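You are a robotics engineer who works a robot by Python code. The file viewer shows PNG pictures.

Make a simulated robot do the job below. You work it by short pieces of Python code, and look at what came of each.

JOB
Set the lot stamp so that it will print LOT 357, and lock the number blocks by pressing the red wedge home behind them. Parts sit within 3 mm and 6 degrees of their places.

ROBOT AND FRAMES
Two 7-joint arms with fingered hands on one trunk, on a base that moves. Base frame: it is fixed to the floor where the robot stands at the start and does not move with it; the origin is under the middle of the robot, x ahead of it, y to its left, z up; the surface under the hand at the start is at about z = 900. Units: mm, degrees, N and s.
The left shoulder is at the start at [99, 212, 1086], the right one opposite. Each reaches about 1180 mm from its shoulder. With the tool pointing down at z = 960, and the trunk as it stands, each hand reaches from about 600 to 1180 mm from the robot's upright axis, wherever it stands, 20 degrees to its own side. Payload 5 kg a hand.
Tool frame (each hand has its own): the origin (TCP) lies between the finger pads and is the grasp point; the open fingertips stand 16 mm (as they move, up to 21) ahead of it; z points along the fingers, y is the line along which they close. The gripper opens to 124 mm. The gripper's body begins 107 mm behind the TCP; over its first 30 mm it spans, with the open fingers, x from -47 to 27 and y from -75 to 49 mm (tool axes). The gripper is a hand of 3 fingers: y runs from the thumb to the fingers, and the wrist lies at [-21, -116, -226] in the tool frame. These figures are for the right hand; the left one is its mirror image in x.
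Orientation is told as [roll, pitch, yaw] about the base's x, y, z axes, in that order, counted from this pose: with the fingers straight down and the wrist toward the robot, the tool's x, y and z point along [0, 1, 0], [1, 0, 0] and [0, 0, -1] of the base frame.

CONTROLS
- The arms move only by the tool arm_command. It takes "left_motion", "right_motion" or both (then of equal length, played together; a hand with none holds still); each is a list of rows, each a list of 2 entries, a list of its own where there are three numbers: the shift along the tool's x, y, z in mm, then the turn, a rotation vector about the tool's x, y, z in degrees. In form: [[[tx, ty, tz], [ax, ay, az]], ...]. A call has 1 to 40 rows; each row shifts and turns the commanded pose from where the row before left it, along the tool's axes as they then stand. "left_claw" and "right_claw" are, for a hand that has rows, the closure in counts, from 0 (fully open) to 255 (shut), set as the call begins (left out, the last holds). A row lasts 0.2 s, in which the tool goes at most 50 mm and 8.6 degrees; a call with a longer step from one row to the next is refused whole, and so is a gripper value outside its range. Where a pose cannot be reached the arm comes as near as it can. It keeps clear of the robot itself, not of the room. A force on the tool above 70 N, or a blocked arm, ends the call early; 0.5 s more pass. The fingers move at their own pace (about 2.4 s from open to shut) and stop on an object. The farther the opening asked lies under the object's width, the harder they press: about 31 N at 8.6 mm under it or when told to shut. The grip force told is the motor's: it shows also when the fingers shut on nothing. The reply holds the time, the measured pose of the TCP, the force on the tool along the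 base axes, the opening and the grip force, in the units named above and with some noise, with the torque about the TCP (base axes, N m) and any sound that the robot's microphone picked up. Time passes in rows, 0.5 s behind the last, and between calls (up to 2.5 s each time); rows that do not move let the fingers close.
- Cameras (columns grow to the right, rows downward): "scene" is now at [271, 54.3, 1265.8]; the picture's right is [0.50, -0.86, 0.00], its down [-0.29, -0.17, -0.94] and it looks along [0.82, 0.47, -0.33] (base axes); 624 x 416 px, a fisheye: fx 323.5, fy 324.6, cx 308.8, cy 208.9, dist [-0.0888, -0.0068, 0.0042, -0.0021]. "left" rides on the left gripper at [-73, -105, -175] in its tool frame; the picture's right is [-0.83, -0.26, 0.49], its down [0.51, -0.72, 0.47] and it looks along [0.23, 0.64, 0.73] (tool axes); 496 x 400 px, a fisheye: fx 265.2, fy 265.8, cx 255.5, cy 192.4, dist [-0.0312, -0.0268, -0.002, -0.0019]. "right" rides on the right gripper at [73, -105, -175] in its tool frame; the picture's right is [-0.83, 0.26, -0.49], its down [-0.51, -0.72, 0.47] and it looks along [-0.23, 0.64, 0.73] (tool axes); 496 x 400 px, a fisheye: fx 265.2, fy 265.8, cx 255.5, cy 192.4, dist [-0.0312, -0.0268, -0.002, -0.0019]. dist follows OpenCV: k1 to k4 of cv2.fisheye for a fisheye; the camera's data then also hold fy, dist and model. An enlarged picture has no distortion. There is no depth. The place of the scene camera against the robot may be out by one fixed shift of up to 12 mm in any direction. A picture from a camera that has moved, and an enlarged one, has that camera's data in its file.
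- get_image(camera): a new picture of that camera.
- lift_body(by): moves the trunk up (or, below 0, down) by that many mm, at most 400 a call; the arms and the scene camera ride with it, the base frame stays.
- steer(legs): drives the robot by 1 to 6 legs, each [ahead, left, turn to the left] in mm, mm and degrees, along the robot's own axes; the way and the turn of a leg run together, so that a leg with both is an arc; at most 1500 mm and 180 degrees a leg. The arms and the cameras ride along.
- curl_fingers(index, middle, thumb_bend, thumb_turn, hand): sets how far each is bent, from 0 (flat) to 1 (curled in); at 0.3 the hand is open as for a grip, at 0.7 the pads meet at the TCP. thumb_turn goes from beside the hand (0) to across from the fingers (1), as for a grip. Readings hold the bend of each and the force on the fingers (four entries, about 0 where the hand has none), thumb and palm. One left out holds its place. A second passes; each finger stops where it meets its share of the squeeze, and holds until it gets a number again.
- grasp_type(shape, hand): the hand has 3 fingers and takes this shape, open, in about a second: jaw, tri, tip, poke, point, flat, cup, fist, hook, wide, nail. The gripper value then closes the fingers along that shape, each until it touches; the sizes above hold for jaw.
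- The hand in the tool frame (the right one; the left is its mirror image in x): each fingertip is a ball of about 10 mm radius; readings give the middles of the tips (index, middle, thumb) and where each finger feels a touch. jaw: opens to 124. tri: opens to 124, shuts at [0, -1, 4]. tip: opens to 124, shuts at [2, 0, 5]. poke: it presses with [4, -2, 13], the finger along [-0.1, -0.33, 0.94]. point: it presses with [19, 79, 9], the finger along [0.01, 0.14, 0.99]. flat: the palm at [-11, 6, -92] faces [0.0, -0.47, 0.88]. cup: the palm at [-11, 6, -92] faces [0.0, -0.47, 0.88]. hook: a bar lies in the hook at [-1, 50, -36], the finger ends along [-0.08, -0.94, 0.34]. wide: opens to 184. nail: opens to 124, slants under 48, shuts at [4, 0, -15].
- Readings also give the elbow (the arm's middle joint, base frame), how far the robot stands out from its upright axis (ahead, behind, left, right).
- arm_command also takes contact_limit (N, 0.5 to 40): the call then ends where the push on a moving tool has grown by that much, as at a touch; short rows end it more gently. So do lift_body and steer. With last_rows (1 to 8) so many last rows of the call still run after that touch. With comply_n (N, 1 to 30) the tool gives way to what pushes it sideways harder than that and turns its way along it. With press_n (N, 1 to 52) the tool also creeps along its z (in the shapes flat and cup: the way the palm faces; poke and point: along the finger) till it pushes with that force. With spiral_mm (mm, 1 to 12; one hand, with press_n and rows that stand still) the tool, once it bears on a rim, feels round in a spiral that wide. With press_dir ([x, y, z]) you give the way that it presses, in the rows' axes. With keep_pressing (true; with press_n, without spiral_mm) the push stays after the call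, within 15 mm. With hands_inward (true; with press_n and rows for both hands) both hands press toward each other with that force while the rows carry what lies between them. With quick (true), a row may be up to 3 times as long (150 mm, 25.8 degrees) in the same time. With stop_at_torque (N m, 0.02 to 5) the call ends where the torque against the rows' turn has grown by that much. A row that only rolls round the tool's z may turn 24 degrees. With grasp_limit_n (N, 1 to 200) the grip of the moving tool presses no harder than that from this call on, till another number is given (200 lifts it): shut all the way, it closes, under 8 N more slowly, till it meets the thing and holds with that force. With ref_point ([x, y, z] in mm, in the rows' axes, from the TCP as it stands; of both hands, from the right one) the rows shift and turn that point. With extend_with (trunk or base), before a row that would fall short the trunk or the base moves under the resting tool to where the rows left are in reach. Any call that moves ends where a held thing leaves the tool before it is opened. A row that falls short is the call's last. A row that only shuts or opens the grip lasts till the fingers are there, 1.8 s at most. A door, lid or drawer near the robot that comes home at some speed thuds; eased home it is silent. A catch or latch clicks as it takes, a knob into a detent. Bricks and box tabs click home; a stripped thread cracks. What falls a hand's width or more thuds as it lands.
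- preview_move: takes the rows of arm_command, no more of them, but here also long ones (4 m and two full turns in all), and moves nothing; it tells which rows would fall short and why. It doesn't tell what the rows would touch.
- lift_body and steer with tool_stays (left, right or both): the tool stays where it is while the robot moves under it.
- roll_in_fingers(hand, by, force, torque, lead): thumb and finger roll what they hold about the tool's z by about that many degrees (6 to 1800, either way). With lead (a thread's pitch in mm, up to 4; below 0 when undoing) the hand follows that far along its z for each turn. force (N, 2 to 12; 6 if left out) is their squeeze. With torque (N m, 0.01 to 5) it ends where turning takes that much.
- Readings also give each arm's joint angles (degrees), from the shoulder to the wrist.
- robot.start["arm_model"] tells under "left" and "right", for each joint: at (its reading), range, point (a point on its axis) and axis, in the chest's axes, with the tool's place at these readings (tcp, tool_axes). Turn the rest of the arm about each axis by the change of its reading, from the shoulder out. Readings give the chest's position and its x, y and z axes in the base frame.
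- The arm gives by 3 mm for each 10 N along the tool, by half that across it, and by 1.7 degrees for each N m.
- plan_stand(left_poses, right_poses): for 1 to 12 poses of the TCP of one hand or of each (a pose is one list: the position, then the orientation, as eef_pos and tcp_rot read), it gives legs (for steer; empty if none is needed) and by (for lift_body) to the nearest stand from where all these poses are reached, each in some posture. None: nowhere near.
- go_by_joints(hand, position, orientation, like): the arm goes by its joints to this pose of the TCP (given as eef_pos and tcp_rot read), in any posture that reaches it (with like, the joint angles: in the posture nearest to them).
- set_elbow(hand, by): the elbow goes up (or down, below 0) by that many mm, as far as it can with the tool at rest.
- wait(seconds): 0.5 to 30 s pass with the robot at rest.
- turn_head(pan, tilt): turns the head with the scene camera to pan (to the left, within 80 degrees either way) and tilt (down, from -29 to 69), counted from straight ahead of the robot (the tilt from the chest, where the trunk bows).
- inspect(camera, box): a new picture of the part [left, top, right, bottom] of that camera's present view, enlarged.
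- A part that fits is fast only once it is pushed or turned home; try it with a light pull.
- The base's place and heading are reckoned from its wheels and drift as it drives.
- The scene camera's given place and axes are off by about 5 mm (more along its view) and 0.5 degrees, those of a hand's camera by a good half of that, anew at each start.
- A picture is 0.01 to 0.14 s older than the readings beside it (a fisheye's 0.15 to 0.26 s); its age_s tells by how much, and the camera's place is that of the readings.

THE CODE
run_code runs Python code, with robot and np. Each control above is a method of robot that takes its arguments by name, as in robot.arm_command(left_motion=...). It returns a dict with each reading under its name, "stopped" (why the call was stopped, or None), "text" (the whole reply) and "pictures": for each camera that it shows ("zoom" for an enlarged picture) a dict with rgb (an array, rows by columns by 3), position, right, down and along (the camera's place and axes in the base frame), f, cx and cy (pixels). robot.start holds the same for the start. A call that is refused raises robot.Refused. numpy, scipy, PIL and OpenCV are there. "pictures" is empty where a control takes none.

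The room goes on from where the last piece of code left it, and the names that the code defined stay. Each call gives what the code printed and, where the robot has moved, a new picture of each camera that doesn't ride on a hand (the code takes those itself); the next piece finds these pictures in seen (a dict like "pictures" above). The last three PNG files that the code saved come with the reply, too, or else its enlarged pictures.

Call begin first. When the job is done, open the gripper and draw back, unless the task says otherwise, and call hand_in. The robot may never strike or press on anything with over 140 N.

Request:
begin()

```text
The code runs in /workdir/runs/start0.
time_s: 0.0
left_eef_pos: [652.1, 541.7, 1184.6]
left_tcp_rot: [0.0, 0.0, 0.1]
left_wrist_force: [-0.4, 0.2, -0.4]
left_moment: [0.0, 0.0, 0.01]
left_width: 123.3
left_grasp_force: 0.0
left_shape: jaw
left_bend: [0.3, 0.3, 0.3, 0.97]
left_finger forces: [0.0, 0.1, 0.1, 0.1, 0.0, 0.0]
left_fingertips: [[-9.1, 71.0, 3.9], [15.7, 70.7, 5.3], [-0.1, -72.3, 1.7]]
left_joint angles: [103.2, 63.8, -11.1, 100.0, 69.7, -113.8, 15.2]
left_elbow: [312.0, 638.2, 1034.9]
right_eef_pos: [742.2, -42.9, 1200.7]
right_tcp_rot: [0.0, 0.0, 0.0]
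right_wrist_force: [0.6, -0.7, 0.7]
right_moment: [-0.01, -0.01, -0.02]
right_width: 123.7
right_grasp_force: 0.0
right_shape: jaw
right_bend: [0.3, 0.3, 0.3, 0.97]
right_finger forces: [0.0, 0.0, 0.0, 0.0, 0.0, 0.0]
right_fingertips: [[8.8, 71.5, 4.5], [-15.5, 72.0, 4.6], [-0.5, -72.6, 2.1]]
right_joint angles: [130.7, 25.7, -51.5, 100.5, 62.8, -115.2, 58.6]
right_elbow: [538.3, -395.3, 1144.2]
trunk travel left (down, up): [-275.0, 288.0]
robot x, y, heading: [3.3, -1.8, 0.1]
stands out: [838.0, 297.0, 725.0, 485.0]
chest position: [83.5, 0.7, 1097.8]
chest axes: [[0.8074, 0.0, -0.59], [0.0, 1.0, 0.0], [0.59, 0.0, 0.8074]]
head pan, tilt: [30.2, 19.4]
at 0 s; pictures: scene
```

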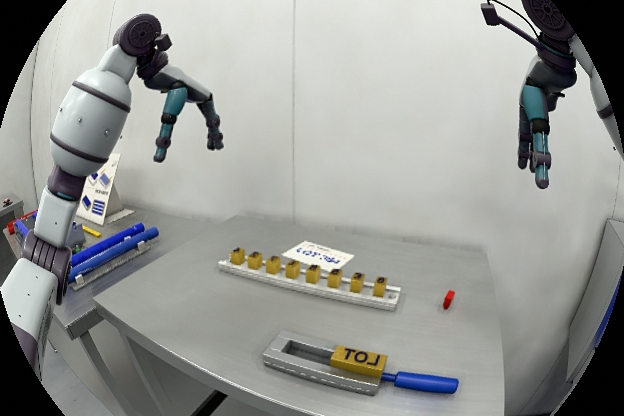

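```python
from PIL import Image
import cv2
print(robot.start.keys())
print({k:v for k,v in robot.start['pictures']['scene'].items() if k!='rgb'})
print(robot.start['arm_model'])
def save(p,name,scale=1):
    im=Image.fromarray(p['rgb'])
    if scale!=1: im=im.resize((int(im.width*scale),int(im.height*scale)),Image.LANCZOS)
    im.save(name)
Z={}
for n,b in dict(a=[210,225,410,325],b=[250,310,470,410],c=[270,230,370,285]).items():
    r=robot.inspect(camera='scene',box=b)
    Z[n]=r['pictures']['zoom']
    print(r['text'])
    print(Z[n]['rgb'].shape,{k:v for k,v in Z[n].items() if k!='rgb'})
    save(Z[n],f'z{n}.png')
```

```text
dict_keys(['stopped', 'text', 'time_s', 'left_eef_pos', 'left_tcp_rot', 'left_wrist_force', 'left_moment', 'left_width', 'left_grasp_force', 'left_shape', 'left_bend', 'left_finger forces', 'left_fingertips', 'left_joint angles', 'left_elbow', 'right_eef_pos', 'right_tcp_rot', 'right_wrist_force', 'right_moment', 'right_width', 'right_grasp_force', 'right_shape', 'right_bend', 'right_finger forces', 'right_fingertips', 'right_joint angles', 'right_elbow', 'trunk travel left (down, up)', 'robot x, y, heading', 'stands out', 'chest position', 'chest axes', 'head pan, tilt', 'pictures', 'arm_model'])
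{'position': array([ 271. ,   54.3, 1265.8]), 'right': array([ 0.5032, -0.8642,  0.    ]), 'down': array([-0.2866, -0.1668, -0.9434]), 'along': array([ 0.8153,  0.4747, -0.3316]), 'f': 323.5, 'cx': 308.8, 'cy': 208.9, 'fy': 324.6, 'dist': array([-0.0888, -0.0068,  0.0042, -0.0021]), 'model': 'fisheye', 'age_s': 0.188}
{'left': {'at': [103.23, 63.76, -11.14, 100.0, 69.7, -113.76, 15.2], 'range': [[-66.0, 170.0], [-23.0, 147.0], [-147.0, 147.0], [2.0, 144.0], [-164.0, 164.0], [-115.0, 115.0], [-172.0, 172.0]], 'point': [[20.0, 127.9, 0.0], [20.0, 211.7, 0.0], [81.8, 340.5, 14.5], [223.9, 637.8, 84.1], [220.4, 635.1, 229.9], [181.4, 563.0, 518.8], [234.1, 563.0, 502.8]], 'axis': [[0.0, -1.0, 0.0], [-0.2289, 0.0, 0.9735], [-0.4304, -0.897, -0.1012], [0.9009, -0.4338, 0.0134], [0.1298, 0.2399, -0.9621], [-0.0759, -0.965, -0.2509], [-0.9571, 0.0, 0.2896]], 'slides': [False, False, False, False, False, False, False], 'tcp': [408.0, 541.7, 405.0], 'tool_axes': [[0.0, 1.0, 0.0], [0.8073, 0.0, 0.5901], [0.5901, 0.0, -0.8073]]}, 'right': {'at': [130.71, 25.69, -51.54, 100.46, 62.84, -115.16, 58.63], 'range': [[-66.0, 170.0], [-23.0, 147.0], [-147.0, 147.0], [2.0, 144.0], [-164.0, 164.0], [-115.0, 115.0], [-172.0, 172.0]], 'point': [[20.0, -128.0, 0.0], [20.0, -211.7, 0.0], [118.0, -273.9, 84.4], [341.5, -393.8, 306.1], [326.5, -295.3, 412.5], [245.4, -63.3, 585.1], [298.1, -63.3, 569.2]], 'axis': [[0.0, -1.0, 0.0], [0.6522, 0.0, -0.758], [0.6831, -0.4335, 0.5878], [-0.7151, -0.5605, 0.4177], [-0.2699, 0.7726, 0.5747], [0.2473, -0.5212, 0.8168], [0.957, -0.0004, -0.29]], 'slides': [False, False, False, False, False, False, False], 'tcp': [472.0, -42.0, 471.3], 'tool_axes': [[0.0006, 1.0, 0.0006], [0.8075, -0.0008, 0.5898], [0.5898, 0.0001, -0.8075]]}}
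2.81 times; it has an f, cx and cy of its own
(624, 624, 3) {'position': array([ 271. ,   54.3, 1265.8]), 'right': array([ 0.5032, -0.8642,  0.    ]), 'down': array([-0.2866, -0.1668, -0.9434]), 'along': array([ 0.8153,  0.4747, -0.3316]), 'f': 910.0, 'cx': 307.7, 'cy': 108.5, 'age_s': 0.188}
2.05 times; it has an f, cx and cy of its own
(624, 624, 3) {'position': array([ 271. ,   54.3, 1265.8]), 'right': array([ 0.5032, -0.8642,  0.    ]), 'down': array([-0.2866, -0.1668, -0.9434]), 'along': array([ 0.8153,  0.4747, -0.3316]), 'f': 662.7, 'cx': 148.8, 'cy': -92.5, 'age_s': 0.188}
6.02 times; it has an f, cx and cy of its own
(624, 624, 3) {'position': array([ 271. ,   54.3, 1265.8]), 'right': array([ 0.5032, -0.8642,  0.    ]), 'down': array([-0.2866, -0.1668, -0.9434]), 'along': array([ 0.8153,  0.4747, -0.3316]), 'f': 1948.0, 'cx': 240.3, 'cy': 10.4, 'age_s': 0.188}
at 0 s; pictures: za.png, zb.png, zc.png
```

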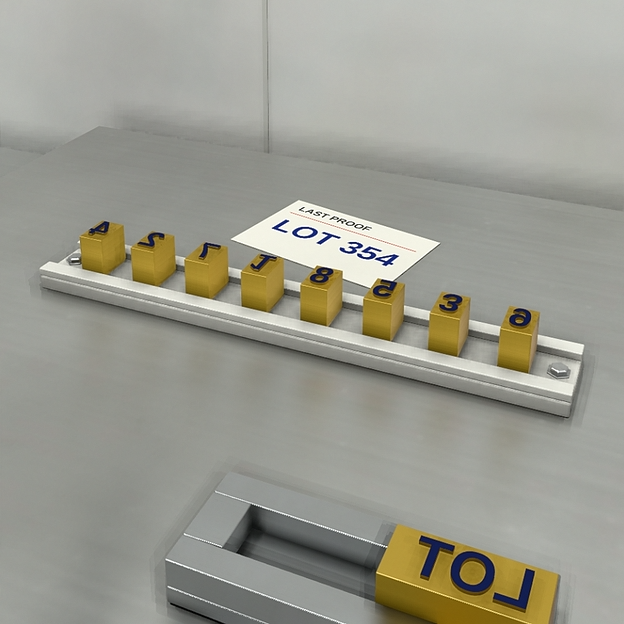

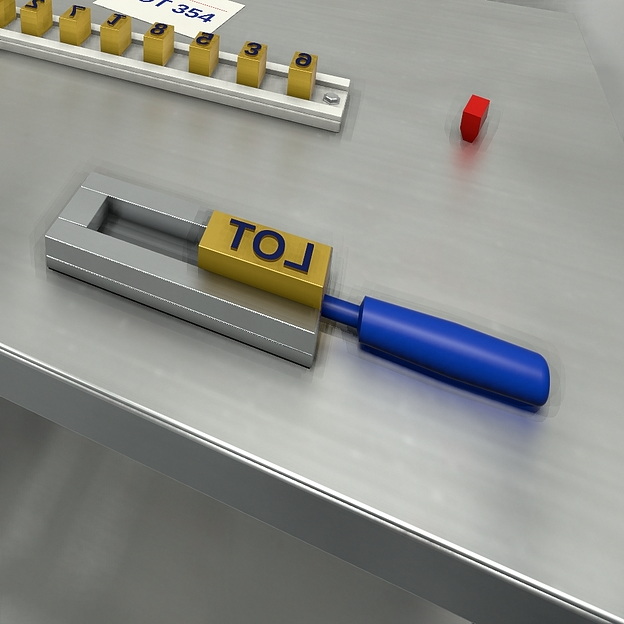

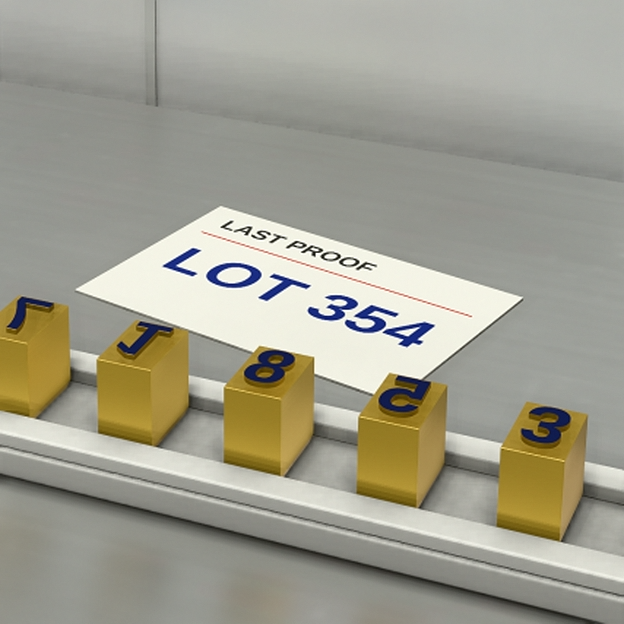

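```python
from scipy.spatial.transform import Rotation as Rot
def ray(p,u,v):
    if p.get('model')=='fisheye':
        K=np.array([[p['f'],0,p['cx']],[0,p['fy'],p['cy']],[0,0,1.]])
        xy=cv2.fisheye.undistortPoints(np.array([[[u,v]]],float),K,np.array(p['dist'],float))[0,0]
    else:
        xy=[(u-p['cx'])/p['f'],(v-p['cy'])/p.get('fy',p['f'])]
    d=xy[0]*np.array(p['right'])+xy[1]*np.array(p['down'])+np.array(p['along'])
    return np.array(p['position'],float),d/np.linalg.norm(d)
def onz(p,u,v,z):
    o,d=ray(p,u,v); return o+d*(z-o[2])/d[2]
def proj(p,P):
    P=np.atleast_2d(np.array(P,float))-p['position']
    c=np.stack([P@p['right'],P@p['down'],P@p['along']],1)
    if p.get('model')=='fisheye':
        r=np.hypot(c[:,0],c[:,1]); th=np.arctan2(r,c[:,2]); k=p['dist']
        td=th*(1+k[0]*th**2+k[1]*th**4+k[2]*th**6+k[3]*th**8)
        return np.stack([p['cx']+p['f']*td*c[:,0]/r,p['cy']+p['fy']*td*c[:,1]/r],1)
    return np.stack([p['cx']+p['f']*c[:,0]/c[:,2],p['cy']+p.get('fy',p['f'])*c[:,1]/c[:,2]],1)
def tri(obs):
    A=np.zeros((3,3));b=np.zeros(3)
    for p,u,v in obs:
        o,d=ray(p,u,v);M=np.eye(3)-np.outer(d,d);A+=M;b+=M@o
    X=np.linalg.solve(A,b)
    return X,[np.round(proj(p,X)[0]-[u,v],1) for p,u,v in obs]
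np.set_printoptions(precision=2,suppress=True,linewidth=150)
for n,(u,v) in dict(hl=(47,268),hr=(312,367),wedge=(468,141),rackr=(340,131),handle=(545,405),te1=(0,345),te2=(600,624)).items(): print(n,onz(Z['b'],u,v,900))
for n,(u,v) in dict(rl=(42,289),rr=(571,417),tc=(100,127)).items(): print(n,onz(Z['a'],u,v,900))
for n,(u,v) in dict(b7=(206,250),b5=(384,288),b3=(450,302)).items(): print(n,onz(Z['a'],u,v,940))
S=robot.start['pictures']['scene']
for u,v in [(94,298),(240,215),(487,248),(505,410),(270,412)]: print(onz(S,u,v,900))
for c in ['left','right']:
    r=robot.get_image(camera=c); save(r['pictures'][c],c+'.png',2)
r=robot.inspect(camera='scene',box=[425,275,475,325]); save(r['pictures']['zoom'],'w.png')
```

```text
hl [523.05 278.04 900.  ]
hr [545.8  108.56 900.  ]
wedge [798.04  54.12 900.  ]
rackr [757.31 149.5  900.  ]
handle [587.96  -4.51 900.  ]
te1 [467.66 268.41 900.  ]
te2 [500.52 -25.28 900.  ]
rl [702.24 543.66 900.  ]
rr [756.02 148.7  900.  ]
tc [995.37 751.48 900.  ]
b7 [757.7  425.77 940.  ]
b5 [775.07 286.74 940.  ]
b3 [780.97 240.46 940.  ]
[418.19 690.72 900.  ]
[1003.97  743.61  900.  ]
[1136.62  -27.62  900.  ]
[565.59 -98.33 900.  ]
[451.45 218.39 900.  ]
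at 0 s; pictures: left.png, right.png, w.png
```

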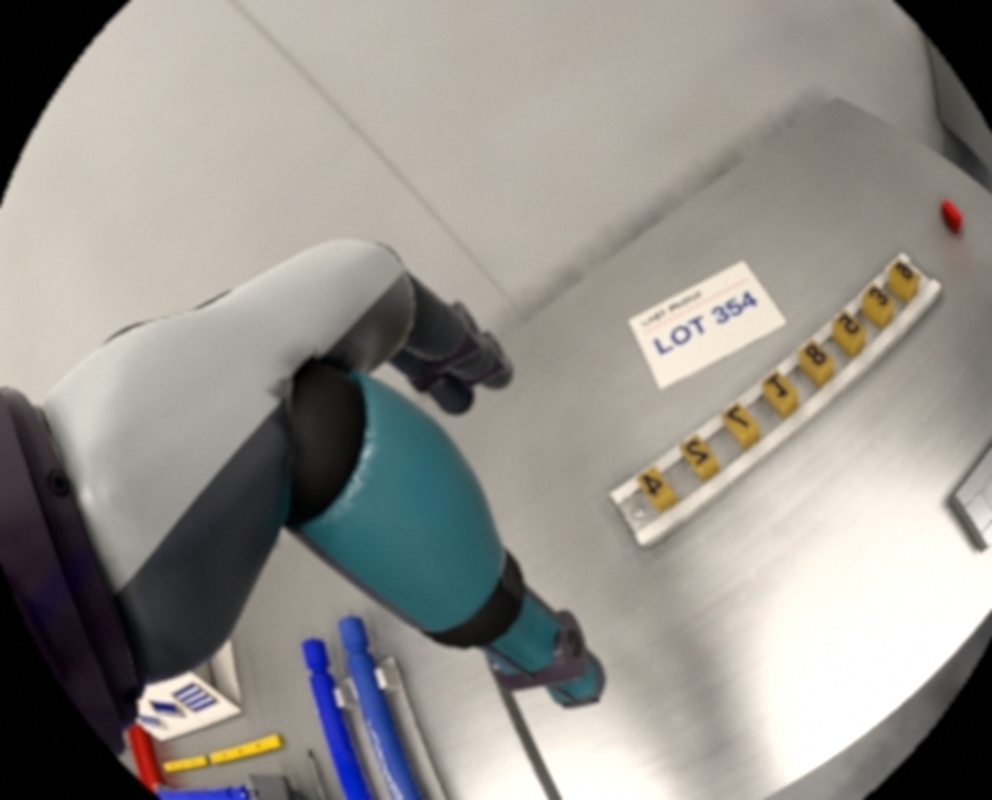

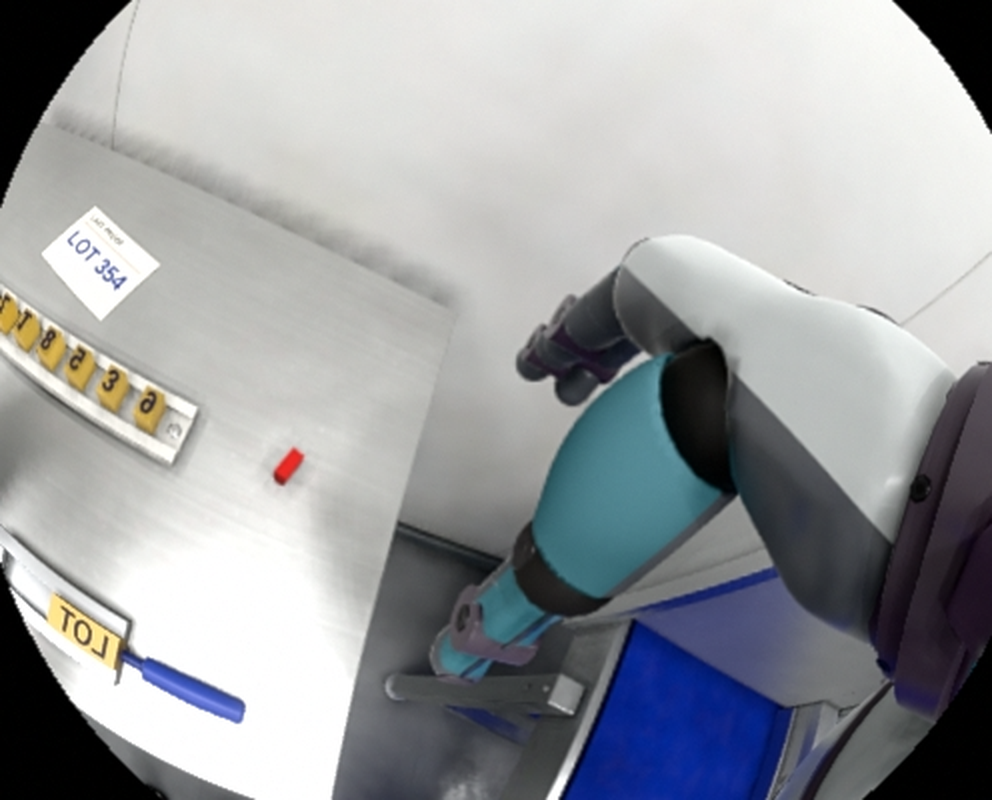

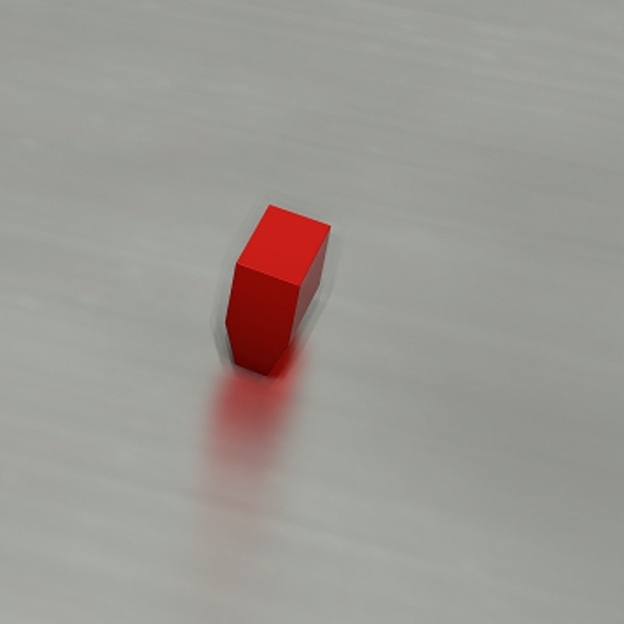

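```python
def zoom(cam,box,name=None,scale=1):
    r=robot.inspect(camera=cam,box=[int(round(x)) for x in box]); p=r['pictures']['zoom']
    if name: save(p,name,scale)
    return p
def zoom_at(cam,pic,P,half,name=None,scale=1):
    u,v=proj(pic,P)[0]
    H,W=pic['rgb'].shape[:2]
    return zoom(cam,[max(0,u-half),max(0,v-half),min(W,u+half),min(H,v+half)],name,scale)
Z['d']=zoom('scene',[222,225,310,305],'zd.png',1.5)
Z['e']=zoom('scene',[302,245,402,325],'ze.png',1.5)
Z['f']=zoom('scene',[255,320,355,400],'zf.png',1.5)
```

```text
at 0 s; pictures: zd.png, ze.png, zf.png
```

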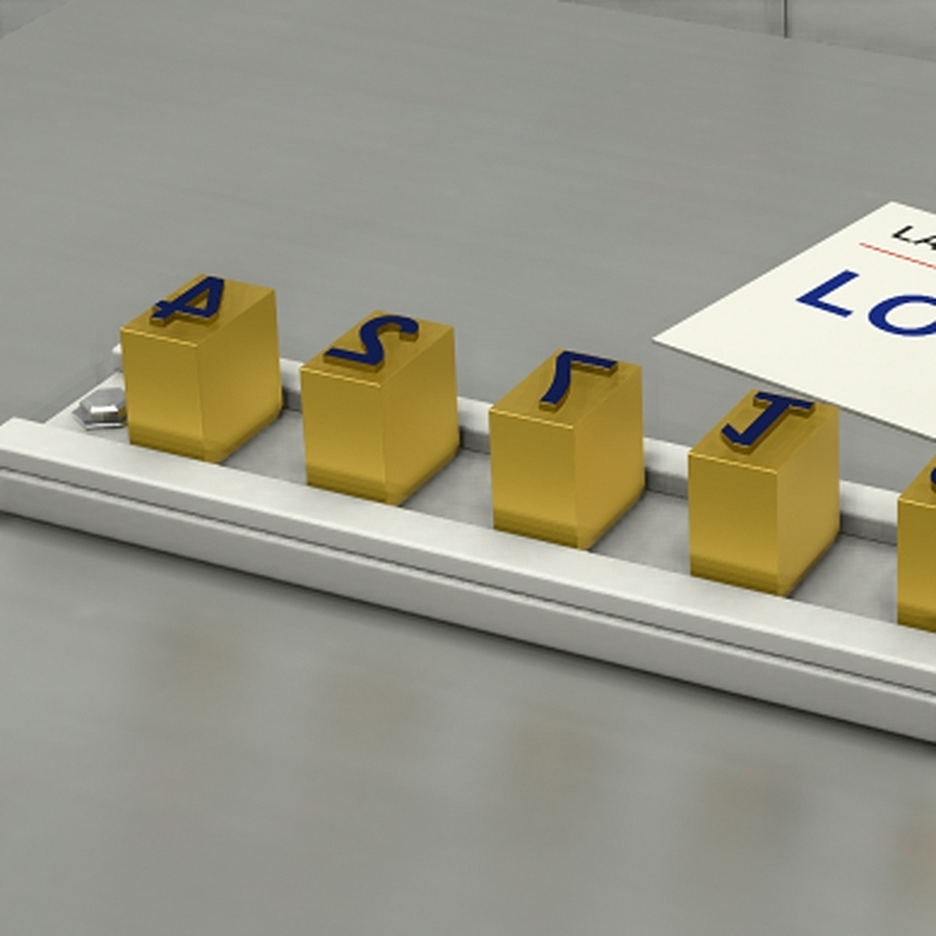

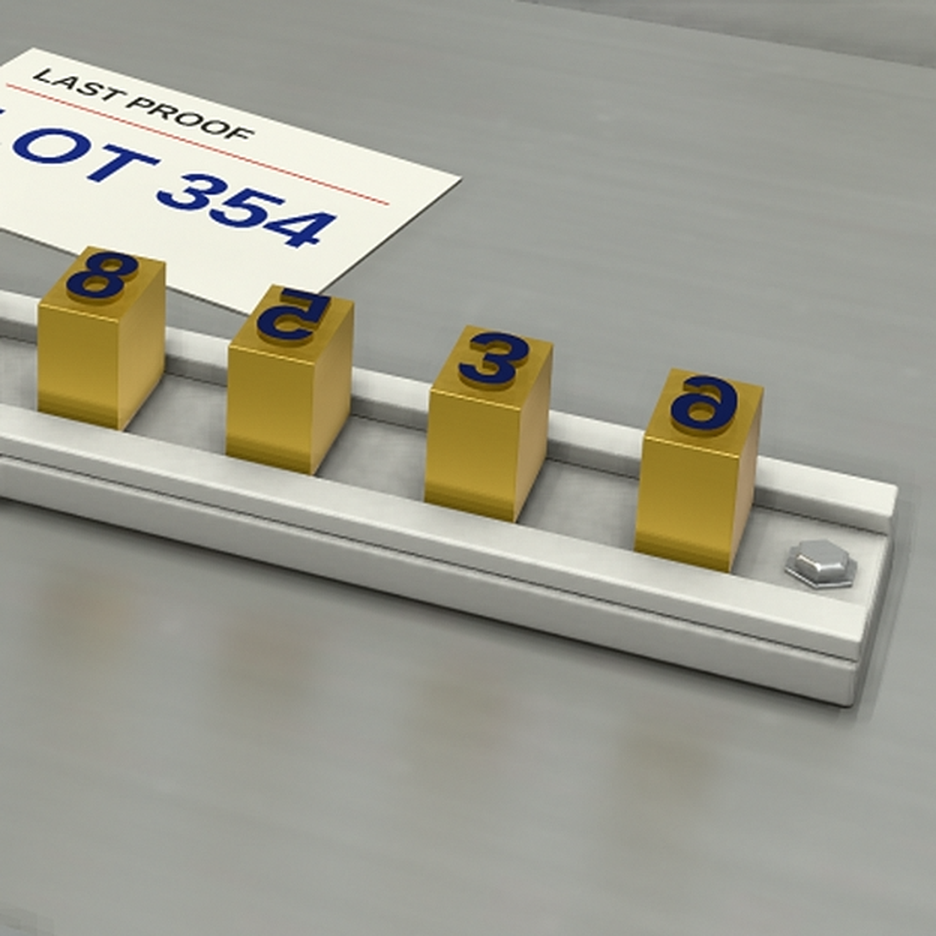

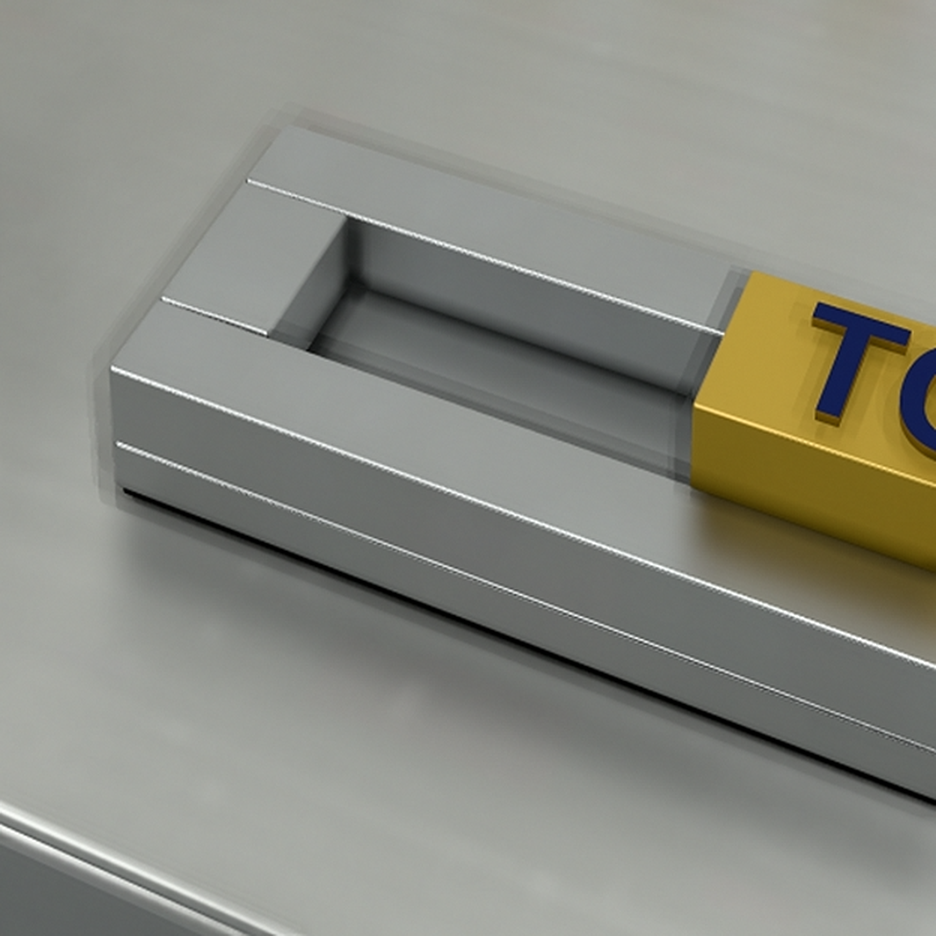

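```python
R0=np.array([[0,1,0],[1,0,0],[0,0,-1.]]).T
def RM(rpy): return Rot.from_euler('xyz',rpy,degrees=True).as_matrix()@R0
def RPY(R): return Rot.from_matrix(R@R0.T).as_euler('xyz',degrees=True)
last=robot.start
def upd(r):
    global last
    last=r; return r
def pose(h,r=None):
    r=r or last
    return np.array(r[h+'_eef_pos'],float),RM(r[h+'_tcp_rot'])
def mkrows(p0,Ra,p1,Rb,step=40,ang=7,n=None):
    rv=Rot.from_matrix(Ra.T@Rb).as_rotvec(degrees=True)
    d=np.array(p1,float)-p0
    if n is None: n=max(1,int(np.ceil(max(np.linalg.norm(d)/step,np.linalg.norm(rv)/ang))))
    rows=[];R=Ra.copy();dR=Rot.from_rotvec(rv/n,degrees=True).as_matrix()
    for i in range(n):
        rows.append([list(map(float,R.T@d/n)),list(map(float,rv/n))]);R=R@dR
    return rows
def prev(h,way):
    p,R=pose(h);rows=[]
    for q,e in way:
        rows+=mkrows(p,R,q,RM(e),n=1);p=np.array(q,float);R=RM(e)
    r=robot.preview_move(**{h+'_motion':rows});print(h,r['text'])
prev('left',[([780,240,1020],[0,0,8]),([780,240,940],[0,0,8]),([565,220,1000],[0,0,8]),([565,220,935],[0,0,8])])
prev('right',[([780,240,1020],[0,0,8]),([780,240,940],[0,0,8]),([565,220,1000],[0,0,8]),([565,220,935],[0,0,8])])
for h in ['left','right']:
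    for y in [98,-82]:
        print(y);prev(h,[([700,240,1020],[0,0,8]),([680,240,940],[0,0,y])])
```

```text
left every row is in reach
left fingertips at the last pose, as now bent (base frame): [[635.0, 221.0, 931.0], [632.0, 246.0, 930.0], [492.0, 210.0, 933.0]]
right every row is in reach
right fingertips at the last pose, as now bent (base frame): [[634.0, 240.0, 931.0], [638.0, 215.0, 930.0], [494.0, 211.0, 933.0]]
98
left every row is in reach
left fingertips at the last pose, as now bent (base frame): [[678.0, 311.0, 936.0], [653.0, 308.0, 935.0], [688.0, 169.0, 938.0]]
-82
left every row is in reach
left fingertips at the last pose, as now bent (base frame): [[679.0, 168.0, 936.0], [704.0, 172.0, 935.0], [669.0, 311.0, 938.0]]
98
right every row is in reach
right fingertips at the last pose, as now bent (base frame): [[661.0, 310.0, 936.0], [686.0, 315.0, 935.0], [690.0, 170.0, 937.0]]
-82
right every row is in reach
right fingertips at the last pose, as now bent (base frame): [[699.0, 172.0, 935.0], [674.0, 167.0, 934.0], [670.0, 312.0, 938.0]]
at 0 s; pictures: scene
```

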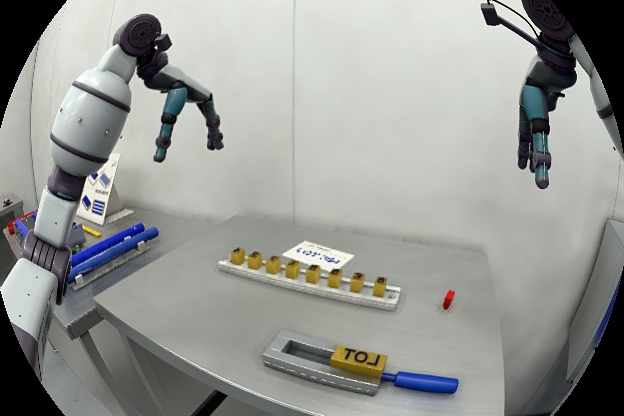

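```python
def brief(r,h):
    print(h,'pos',r[h+'_eef_pos'],'rot',r[h+'_tcp_rot'],'F',r[h+'_wrist_force'],'M',r[h+'_moment'],'w',r[h+'_width'],'g',r[h+'_grasp_force'],'stopped:',r['stopped'])
    ex=[l for l in r['text'].split('\n') if not l.startswith(('left_','right_','time_s','trunk','robot x','stands','chest','head'))]
    if ex: print('   ',ex)
def move(h,p,e=None,step=40,ang=7,quiet=False,still=0,**kw):
    p0,Ra=pose(h); Rb=Ra if e is None else (RM(e) if np.ndim(e)==1 else e)
    rows=mkrows(p0,Ra,p,Rb,step,ang)+[[[0,0,0],[0,0,0]]]*still
    r=upd(robot.arm_command(**{h+'_motion':rows},**kw))
    if not quiet: brief(r,h)
    return r
r=upd(robot.grasp_type(shape='tip',hand='left'));print(r['text'])
r=upd(robot.grasp_type(shape='tip',hand='right'))
r=move('right',[690,120,1040],[0,0,8]);print(r['right_joint angles'],r['right_elbow'],r['chest position'])
print(r['pictures'].keys())
P1=robot.get_image(camera='right')['pictures']['right'];save(P1,'r.png',2)
Z['r1h']=zoom_at('right',P1,[570,215,925],55,'r1h.png',1.5)
Z['r1b']=zoom_at('right',P1,[778,255,935],45,'r1b.png',1.5)
```

```text
time_s: 0.9
left_eef_pos: [652.0, 541.6, 1184.6]
left_tcp_rot: [0.0, 0.0, 0.1]
left_wrist_force: [0.0, -0.4, -0.3]
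left_moment: [-0.04, 0.02, 0.0]
left_width: 119.0
left_grasp_force: 0.1
left_shape: tip
left_bend: [0.32, 0.9, 0.3, 0.97]
left_finger forces: [0.0, 0.1, 0.0, 0.1, 0.0, 0.0]
left_fingertips: [[-0.8, 66.3, 3.6], [12.8, -4.5, -50.5], [-0.1, -72.3, 1.7]]
left_joint angles: [103.2, 63.8, -11.1, 100.0, 69.7, -113.8, 15.2]
left_elbow: [312.0, 638.2, 1034.9]
right_eef_pos: [742.1, -42.9, 1200.7]
right_tcp_rot: [0.0, 0.0, 0.0]
right_wrist_force: [0.1, 0.5, 0.3]
right_moment: [0.0, -0.04, 0.01]
right_width: 123.6
right_grasp_force: 0.1
right_shape: jaw
right_bend: [0.3, 0.3, 0.3, 0.97]
right_finger forces: [0.0, 0.0, 0.0, 0.0, 0.0, 0.0]
right_fingertips: [[8.8, 71.5, 4.5], [-15.5, 72.0, 4.6], [-0.5, -72.6, 2.1]]
right_joint angles: [130.7, 25.7, -51.5, 100.5, 62.8, -115.2, 58.6]
right_elbow: [538.3, -395.3, 1144.2]
trunk travel left (down, up): [-275.0, 288.0]
robot x, y, heading: [3.3, -1.8, 0.1]
stands out: [838.0, 297.0, 725.0, 485.0]
chest position: [83.5, 0.7, 1097.8]
chest axes: [[0.8074, 0.0, -0.59], [0.0, 1.0, 0.0], [0.59, 0.0, 0.8074]]
head pan, tilt: [30.2, 19.4]
right pos [691.4, 118.4, 1038.4] rot [-0.4, 0.2, 8.1] F [-0.1, 0.7, 0.7] M [-0.02, 0.0, 0.03] w 118.9 g 0.0 stopped: None
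    ["right joints allow a turn about the tool's z of: [130.0, -220.0]"]
[133.8, 20.4, -75.8, 109.3, 65.7, -97.0, 76.4] [556.7, -344.9, 1155.7] [83.2, 0.2, 1097.0]
dict_keys([])
at 4 s; pictures: scene, r.png, r1h.png, r1b.png
```

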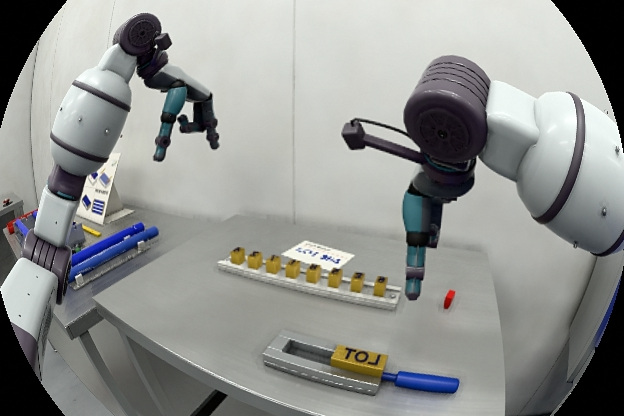

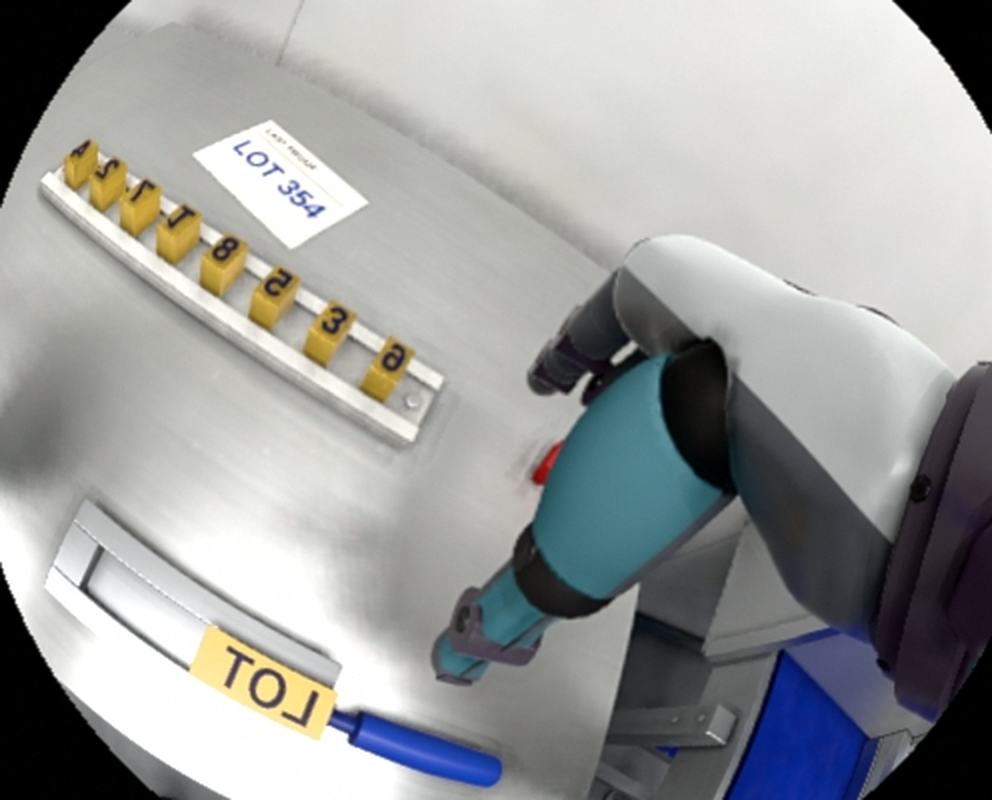

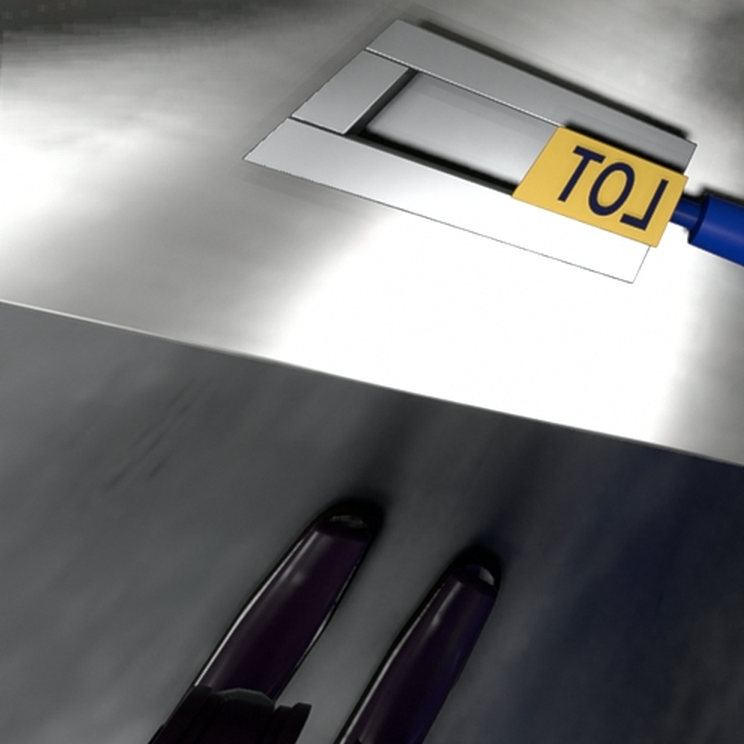

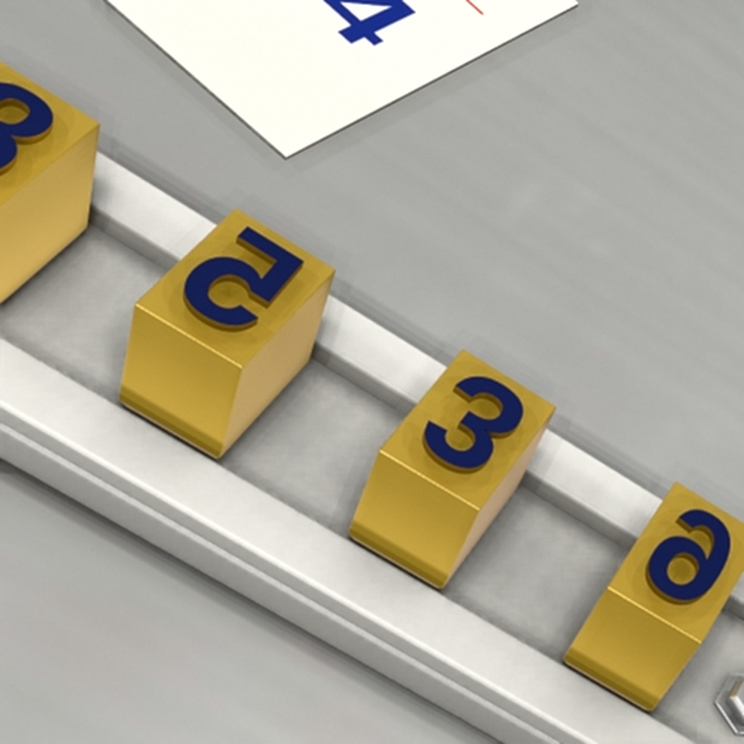

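```python
def o(p,u,v,s=1.5): return (p,(u+.5)/s-.5,(v+.5)/s-.5)
e=Z['e'];b=Z['r1b'];f=Z['f'];hh=Z['r1h']
pts={'5NL':[o(e,229,344),o(b,136,304)],'5NR':[o(e,314,363),o(b,241,366)],'5FR':[o(e,354,301),o(b,335,270)],'5FL':[o(e,272,284),o(b,236,209)],
'3NL':[o(e,429,389),o(b,380,450)],'3NR':[o(e,520,408),o(b,478,509)],'3FR':[o(e,553,343),o(b,555,408)],'3FL':[o(e,465,325),o(b,464,350)],
'H_NL':[o(f,112,368),o(hh,244,158)],'H_FL':[o(f,288,125),o(hh,400,19)],'S_NL':[o(f,268,334),o(hh,346,133)],'S_FL':[o(f,347,215),o(hh,410,67)],
'L_NL':[o(f,694,404),o(hh,512,195)],'L_FL':[o(f,752,271),o(hh,560,126)]}
for k,v in pts.items(): print(k,*tri(v))
PL=robot.get_image(camera='left')['pictures']['left']
Z['l0']=zoom_at('left',PL,[765,350,935],45,'l0.png',1.5)
```

```text
5NL [755.08 294.98 940.88] [array([-6.1, -1.7]), array([8.2, 4.2])]
5NR [758.39 275.94 940.02] [array([-7.2, -1.5]), array([9.3, 4.2])]
5FR [788.05 279.65 939.5 ] [array([-6.7, -1.2]), array([8.2, 3.9])]
5FL [784.88 298.98 940.1 ] [array([-6.2, -1.6]), array([7.9, 4.3])]
3NL [762.28 249.91 939.18] [array([-6.8, -0.7]), array([8.3, 3. ])]
3NR [765.07 230.31 938.95] [array([-8. , -0.3]), array([9.4, 2.9])]
3FR [794.99 234.   938.17] [array([-7.6, -0. ]), array([8.7, 2.7])]
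3FL [792.39 253.77 938.4 ] [array([-6.4, -0.5]), array([7.5, 2.8])]
H_NL [525.78 281.54 923.74] [array([-4.9, -2.5]), array([3.4, 0.2])]
H_FL [588.52 288.66 924.21] [array([-3.9, -1.8]), array([2.1, 0.5])]
S_NL [545.14 262.74 923.69] [array([-4.6, -2. ]), array([2.6, 0.2])]
S_FL [574.85 266.53 924.03] [array([-5.7, -2.3]), array([2.9, 0.5])]
L_NL [554.8  186.95 939.14] [array([-8.6, -1.7]), array([3.5, 0.1])]
L_FL [584.35 190.4  939.63] [array([-7.7, -1.3]), array([2.9, 0.3])]
at 4 s; pictures: l0.png
```

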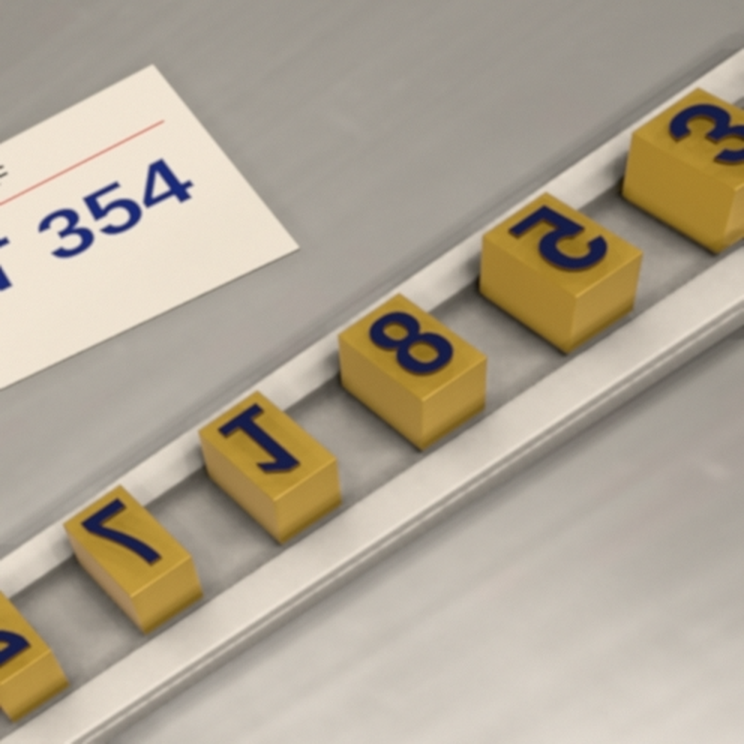

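```python
r=move('right',[790,-40,1010],[0,0,8])
robot.wait(seconds=0.5)
P2=robot.get_image(camera='right')['pictures']['right']
Z['r2w']=zoom_at('right',P2,[810,55,915],25,'r2w.png',1.5)
SC=robot.get_image(camera='scene')['pictures']['scene']
Z['s2w']=zoom_at('scene',SC,[810,55,915],25,'s2w.png',1.5)
prev('left',[([780,240,1020],[0,0,8]),([700,240,1020],[0,0,-80]),([570,200,1020],[0,0,-172]),([570,200,935],[0,0,-172])])
prev('left',[([780,240,1020],[0,0,-80]),([780,240,1020],[0,0,-172]),([780,240,935],[0,0,-172])])
prev('right',[([780,240,1020],[0,0,8]),([700,240,1020],[0,0,98]),([570,200,1020],[0,0,188]),([570,200,935],[0,0,188])])
```

```text
right pos [790.6, -39.9, 1010.1] rot [0.2, -0.1, 8.1] F [-0.1, 0.4, 0.3] M [-0.01, -0.01, 0.03] w 118.9 g 0.1 stopped: None
    ["right joints allow a turn about the tool's z of: [140.0, -200.0]"]
left every row is in reach
left fingertips at the last pose, as now bent (base frame): [[503.0, 191.0, 931.0], [575.0, 186.0, 992.0], [640.0, 209.0, 933.0]]
left every row is in reach
left fingertips at the last pose, as now bent (base frame): [[713.0, 230.0, 931.0], [785.0, 226.0, 992.0], [850.0, 248.0, 933.0]]
right every row is in reach
right fingertips at the last pose, as now bent (base frame): [[502.0, 193.0, 931.0], [571.0, 216.0, 993.0], [640.0, 213.0, 934.0]]
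at 6 s; pictures: scene, r2w.png, s2w.png
```

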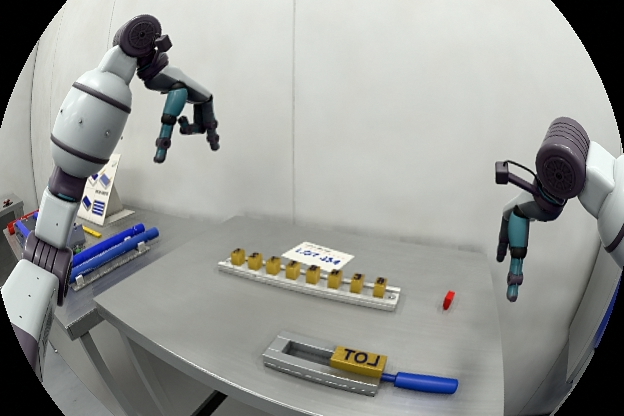

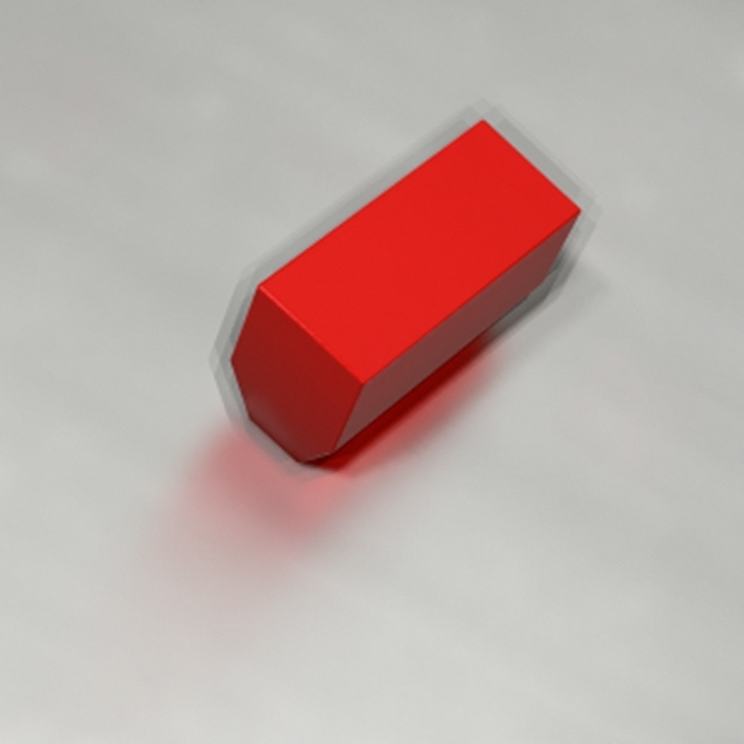

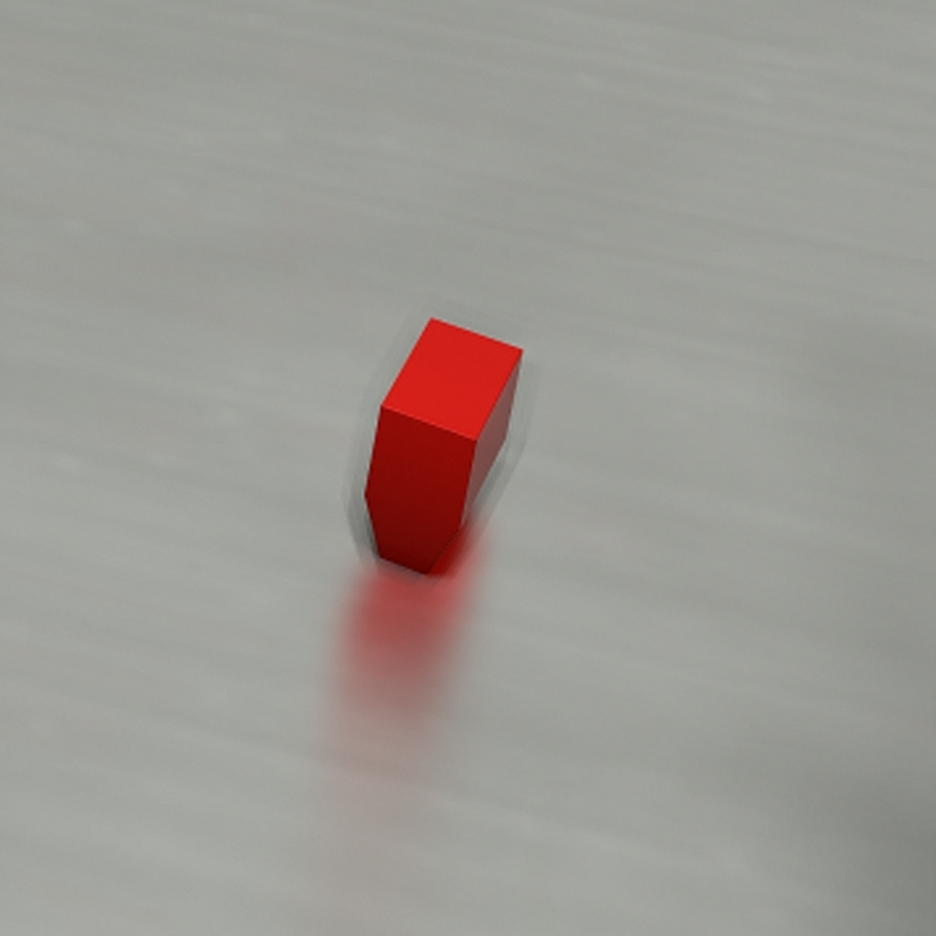

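```python
a=Z['r2w'];s=Z['s2w']
for k,v in {'W_NL':[o(s,381,405),o(a,260,286)],'W_NR':[o(s,476,440),o(a,364,383)],'W_FR':[o(s,523,350),o(a,581,210)],'W_FL':[o(s,432,318),o(a,483,119)],
 'W_kL':[o(s,365,495),o(a,231,359)],'W_kR':[o(s,461,529),o(a,335,451)],'W_bL':[o(s,379,557),o(a,250,417)],'W_bR':[o(s,428,574),o(a,301,463)]}.items():
    pts[k]=v;print(k,*tri(v))
r=move('right',[740,-150,1080],[0,0,8])
r=move('left',[700,340,1040],[0,0,8]);print(r['left_joint angles'],r['left_elbow'],r['chest position'])
robot.wait(seconds=0.5)
L1=robot.get_image(camera='left')['pictures']['left'];save(L1,'l.png',2)
Z['l1b']=zoom_at('left',L1,[775,265,935],45,'l1b.png',1.5)
Z['l1h']=zoom_at('left',L1,[565,225,930],45,'l1h.png',1.5)
```

```text
W_NL [802.24  64.8  925.4 ] [array([-11. ,  -6.8]), array([12.1, 14.3])]
W_NR [800.37  51.2  925.15] [array([-12.2,  -6.7]), array([13.1, 14.5])]
W_FR [829.92  46.91 924.95] [array([-12.2,  -6.5]), array([12.3, 14.1])]
W_FL [831.49  60.5  925.43] [array([-11.6,  -7. ]), array([11.9, 14.8])]
W_kL [802.25  64.85 908.4 ] [array([-11.6,  -7.1]), array([12.4, 14.3])]
W_kR [800.57  50.96 908.47] [array([-12.6,  -7. ]), array([13.1, 14.2])]
W_bL [803.47  61.34 896.99] [array([-11.8,  -7. ]), array([12.2, 13.7])]
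W_bR [802.41  54.19 897.3 ] [array([-12.3,  -7. ]), array([12.6, 13.7])]
right pos [737.1, -147.9, 1076.4] rot [0.2, -0.2, 8.0] F [-0.5, 0.8, 0.1] M [0.01, -0.01, 0.01] w 118.9 g 0.0 stopped: None
    ["right joints allow a turn about the tool's z of: [140.0, -200.0]"]
left pos [700.7, 339.5, 1038.9] rot [0.2, 0.0, 7.8] F [-0.6, 0.3, -0.1] M [0.0, 0.03, -0.01] w 118.9 g 0.1 stopped: None
    ["left joints allow a turn about the tool's z of: [210.0, -120.0]"]
[102.2, 60.1, -35.3, 118.6, 62.4, -103.4, 48.0] [343.9, 617.2, 1007.4] [81.6, -0.4, 1098.1]
at 10 s; pictures: scene, l.png, l1b.png, l1h.png
```

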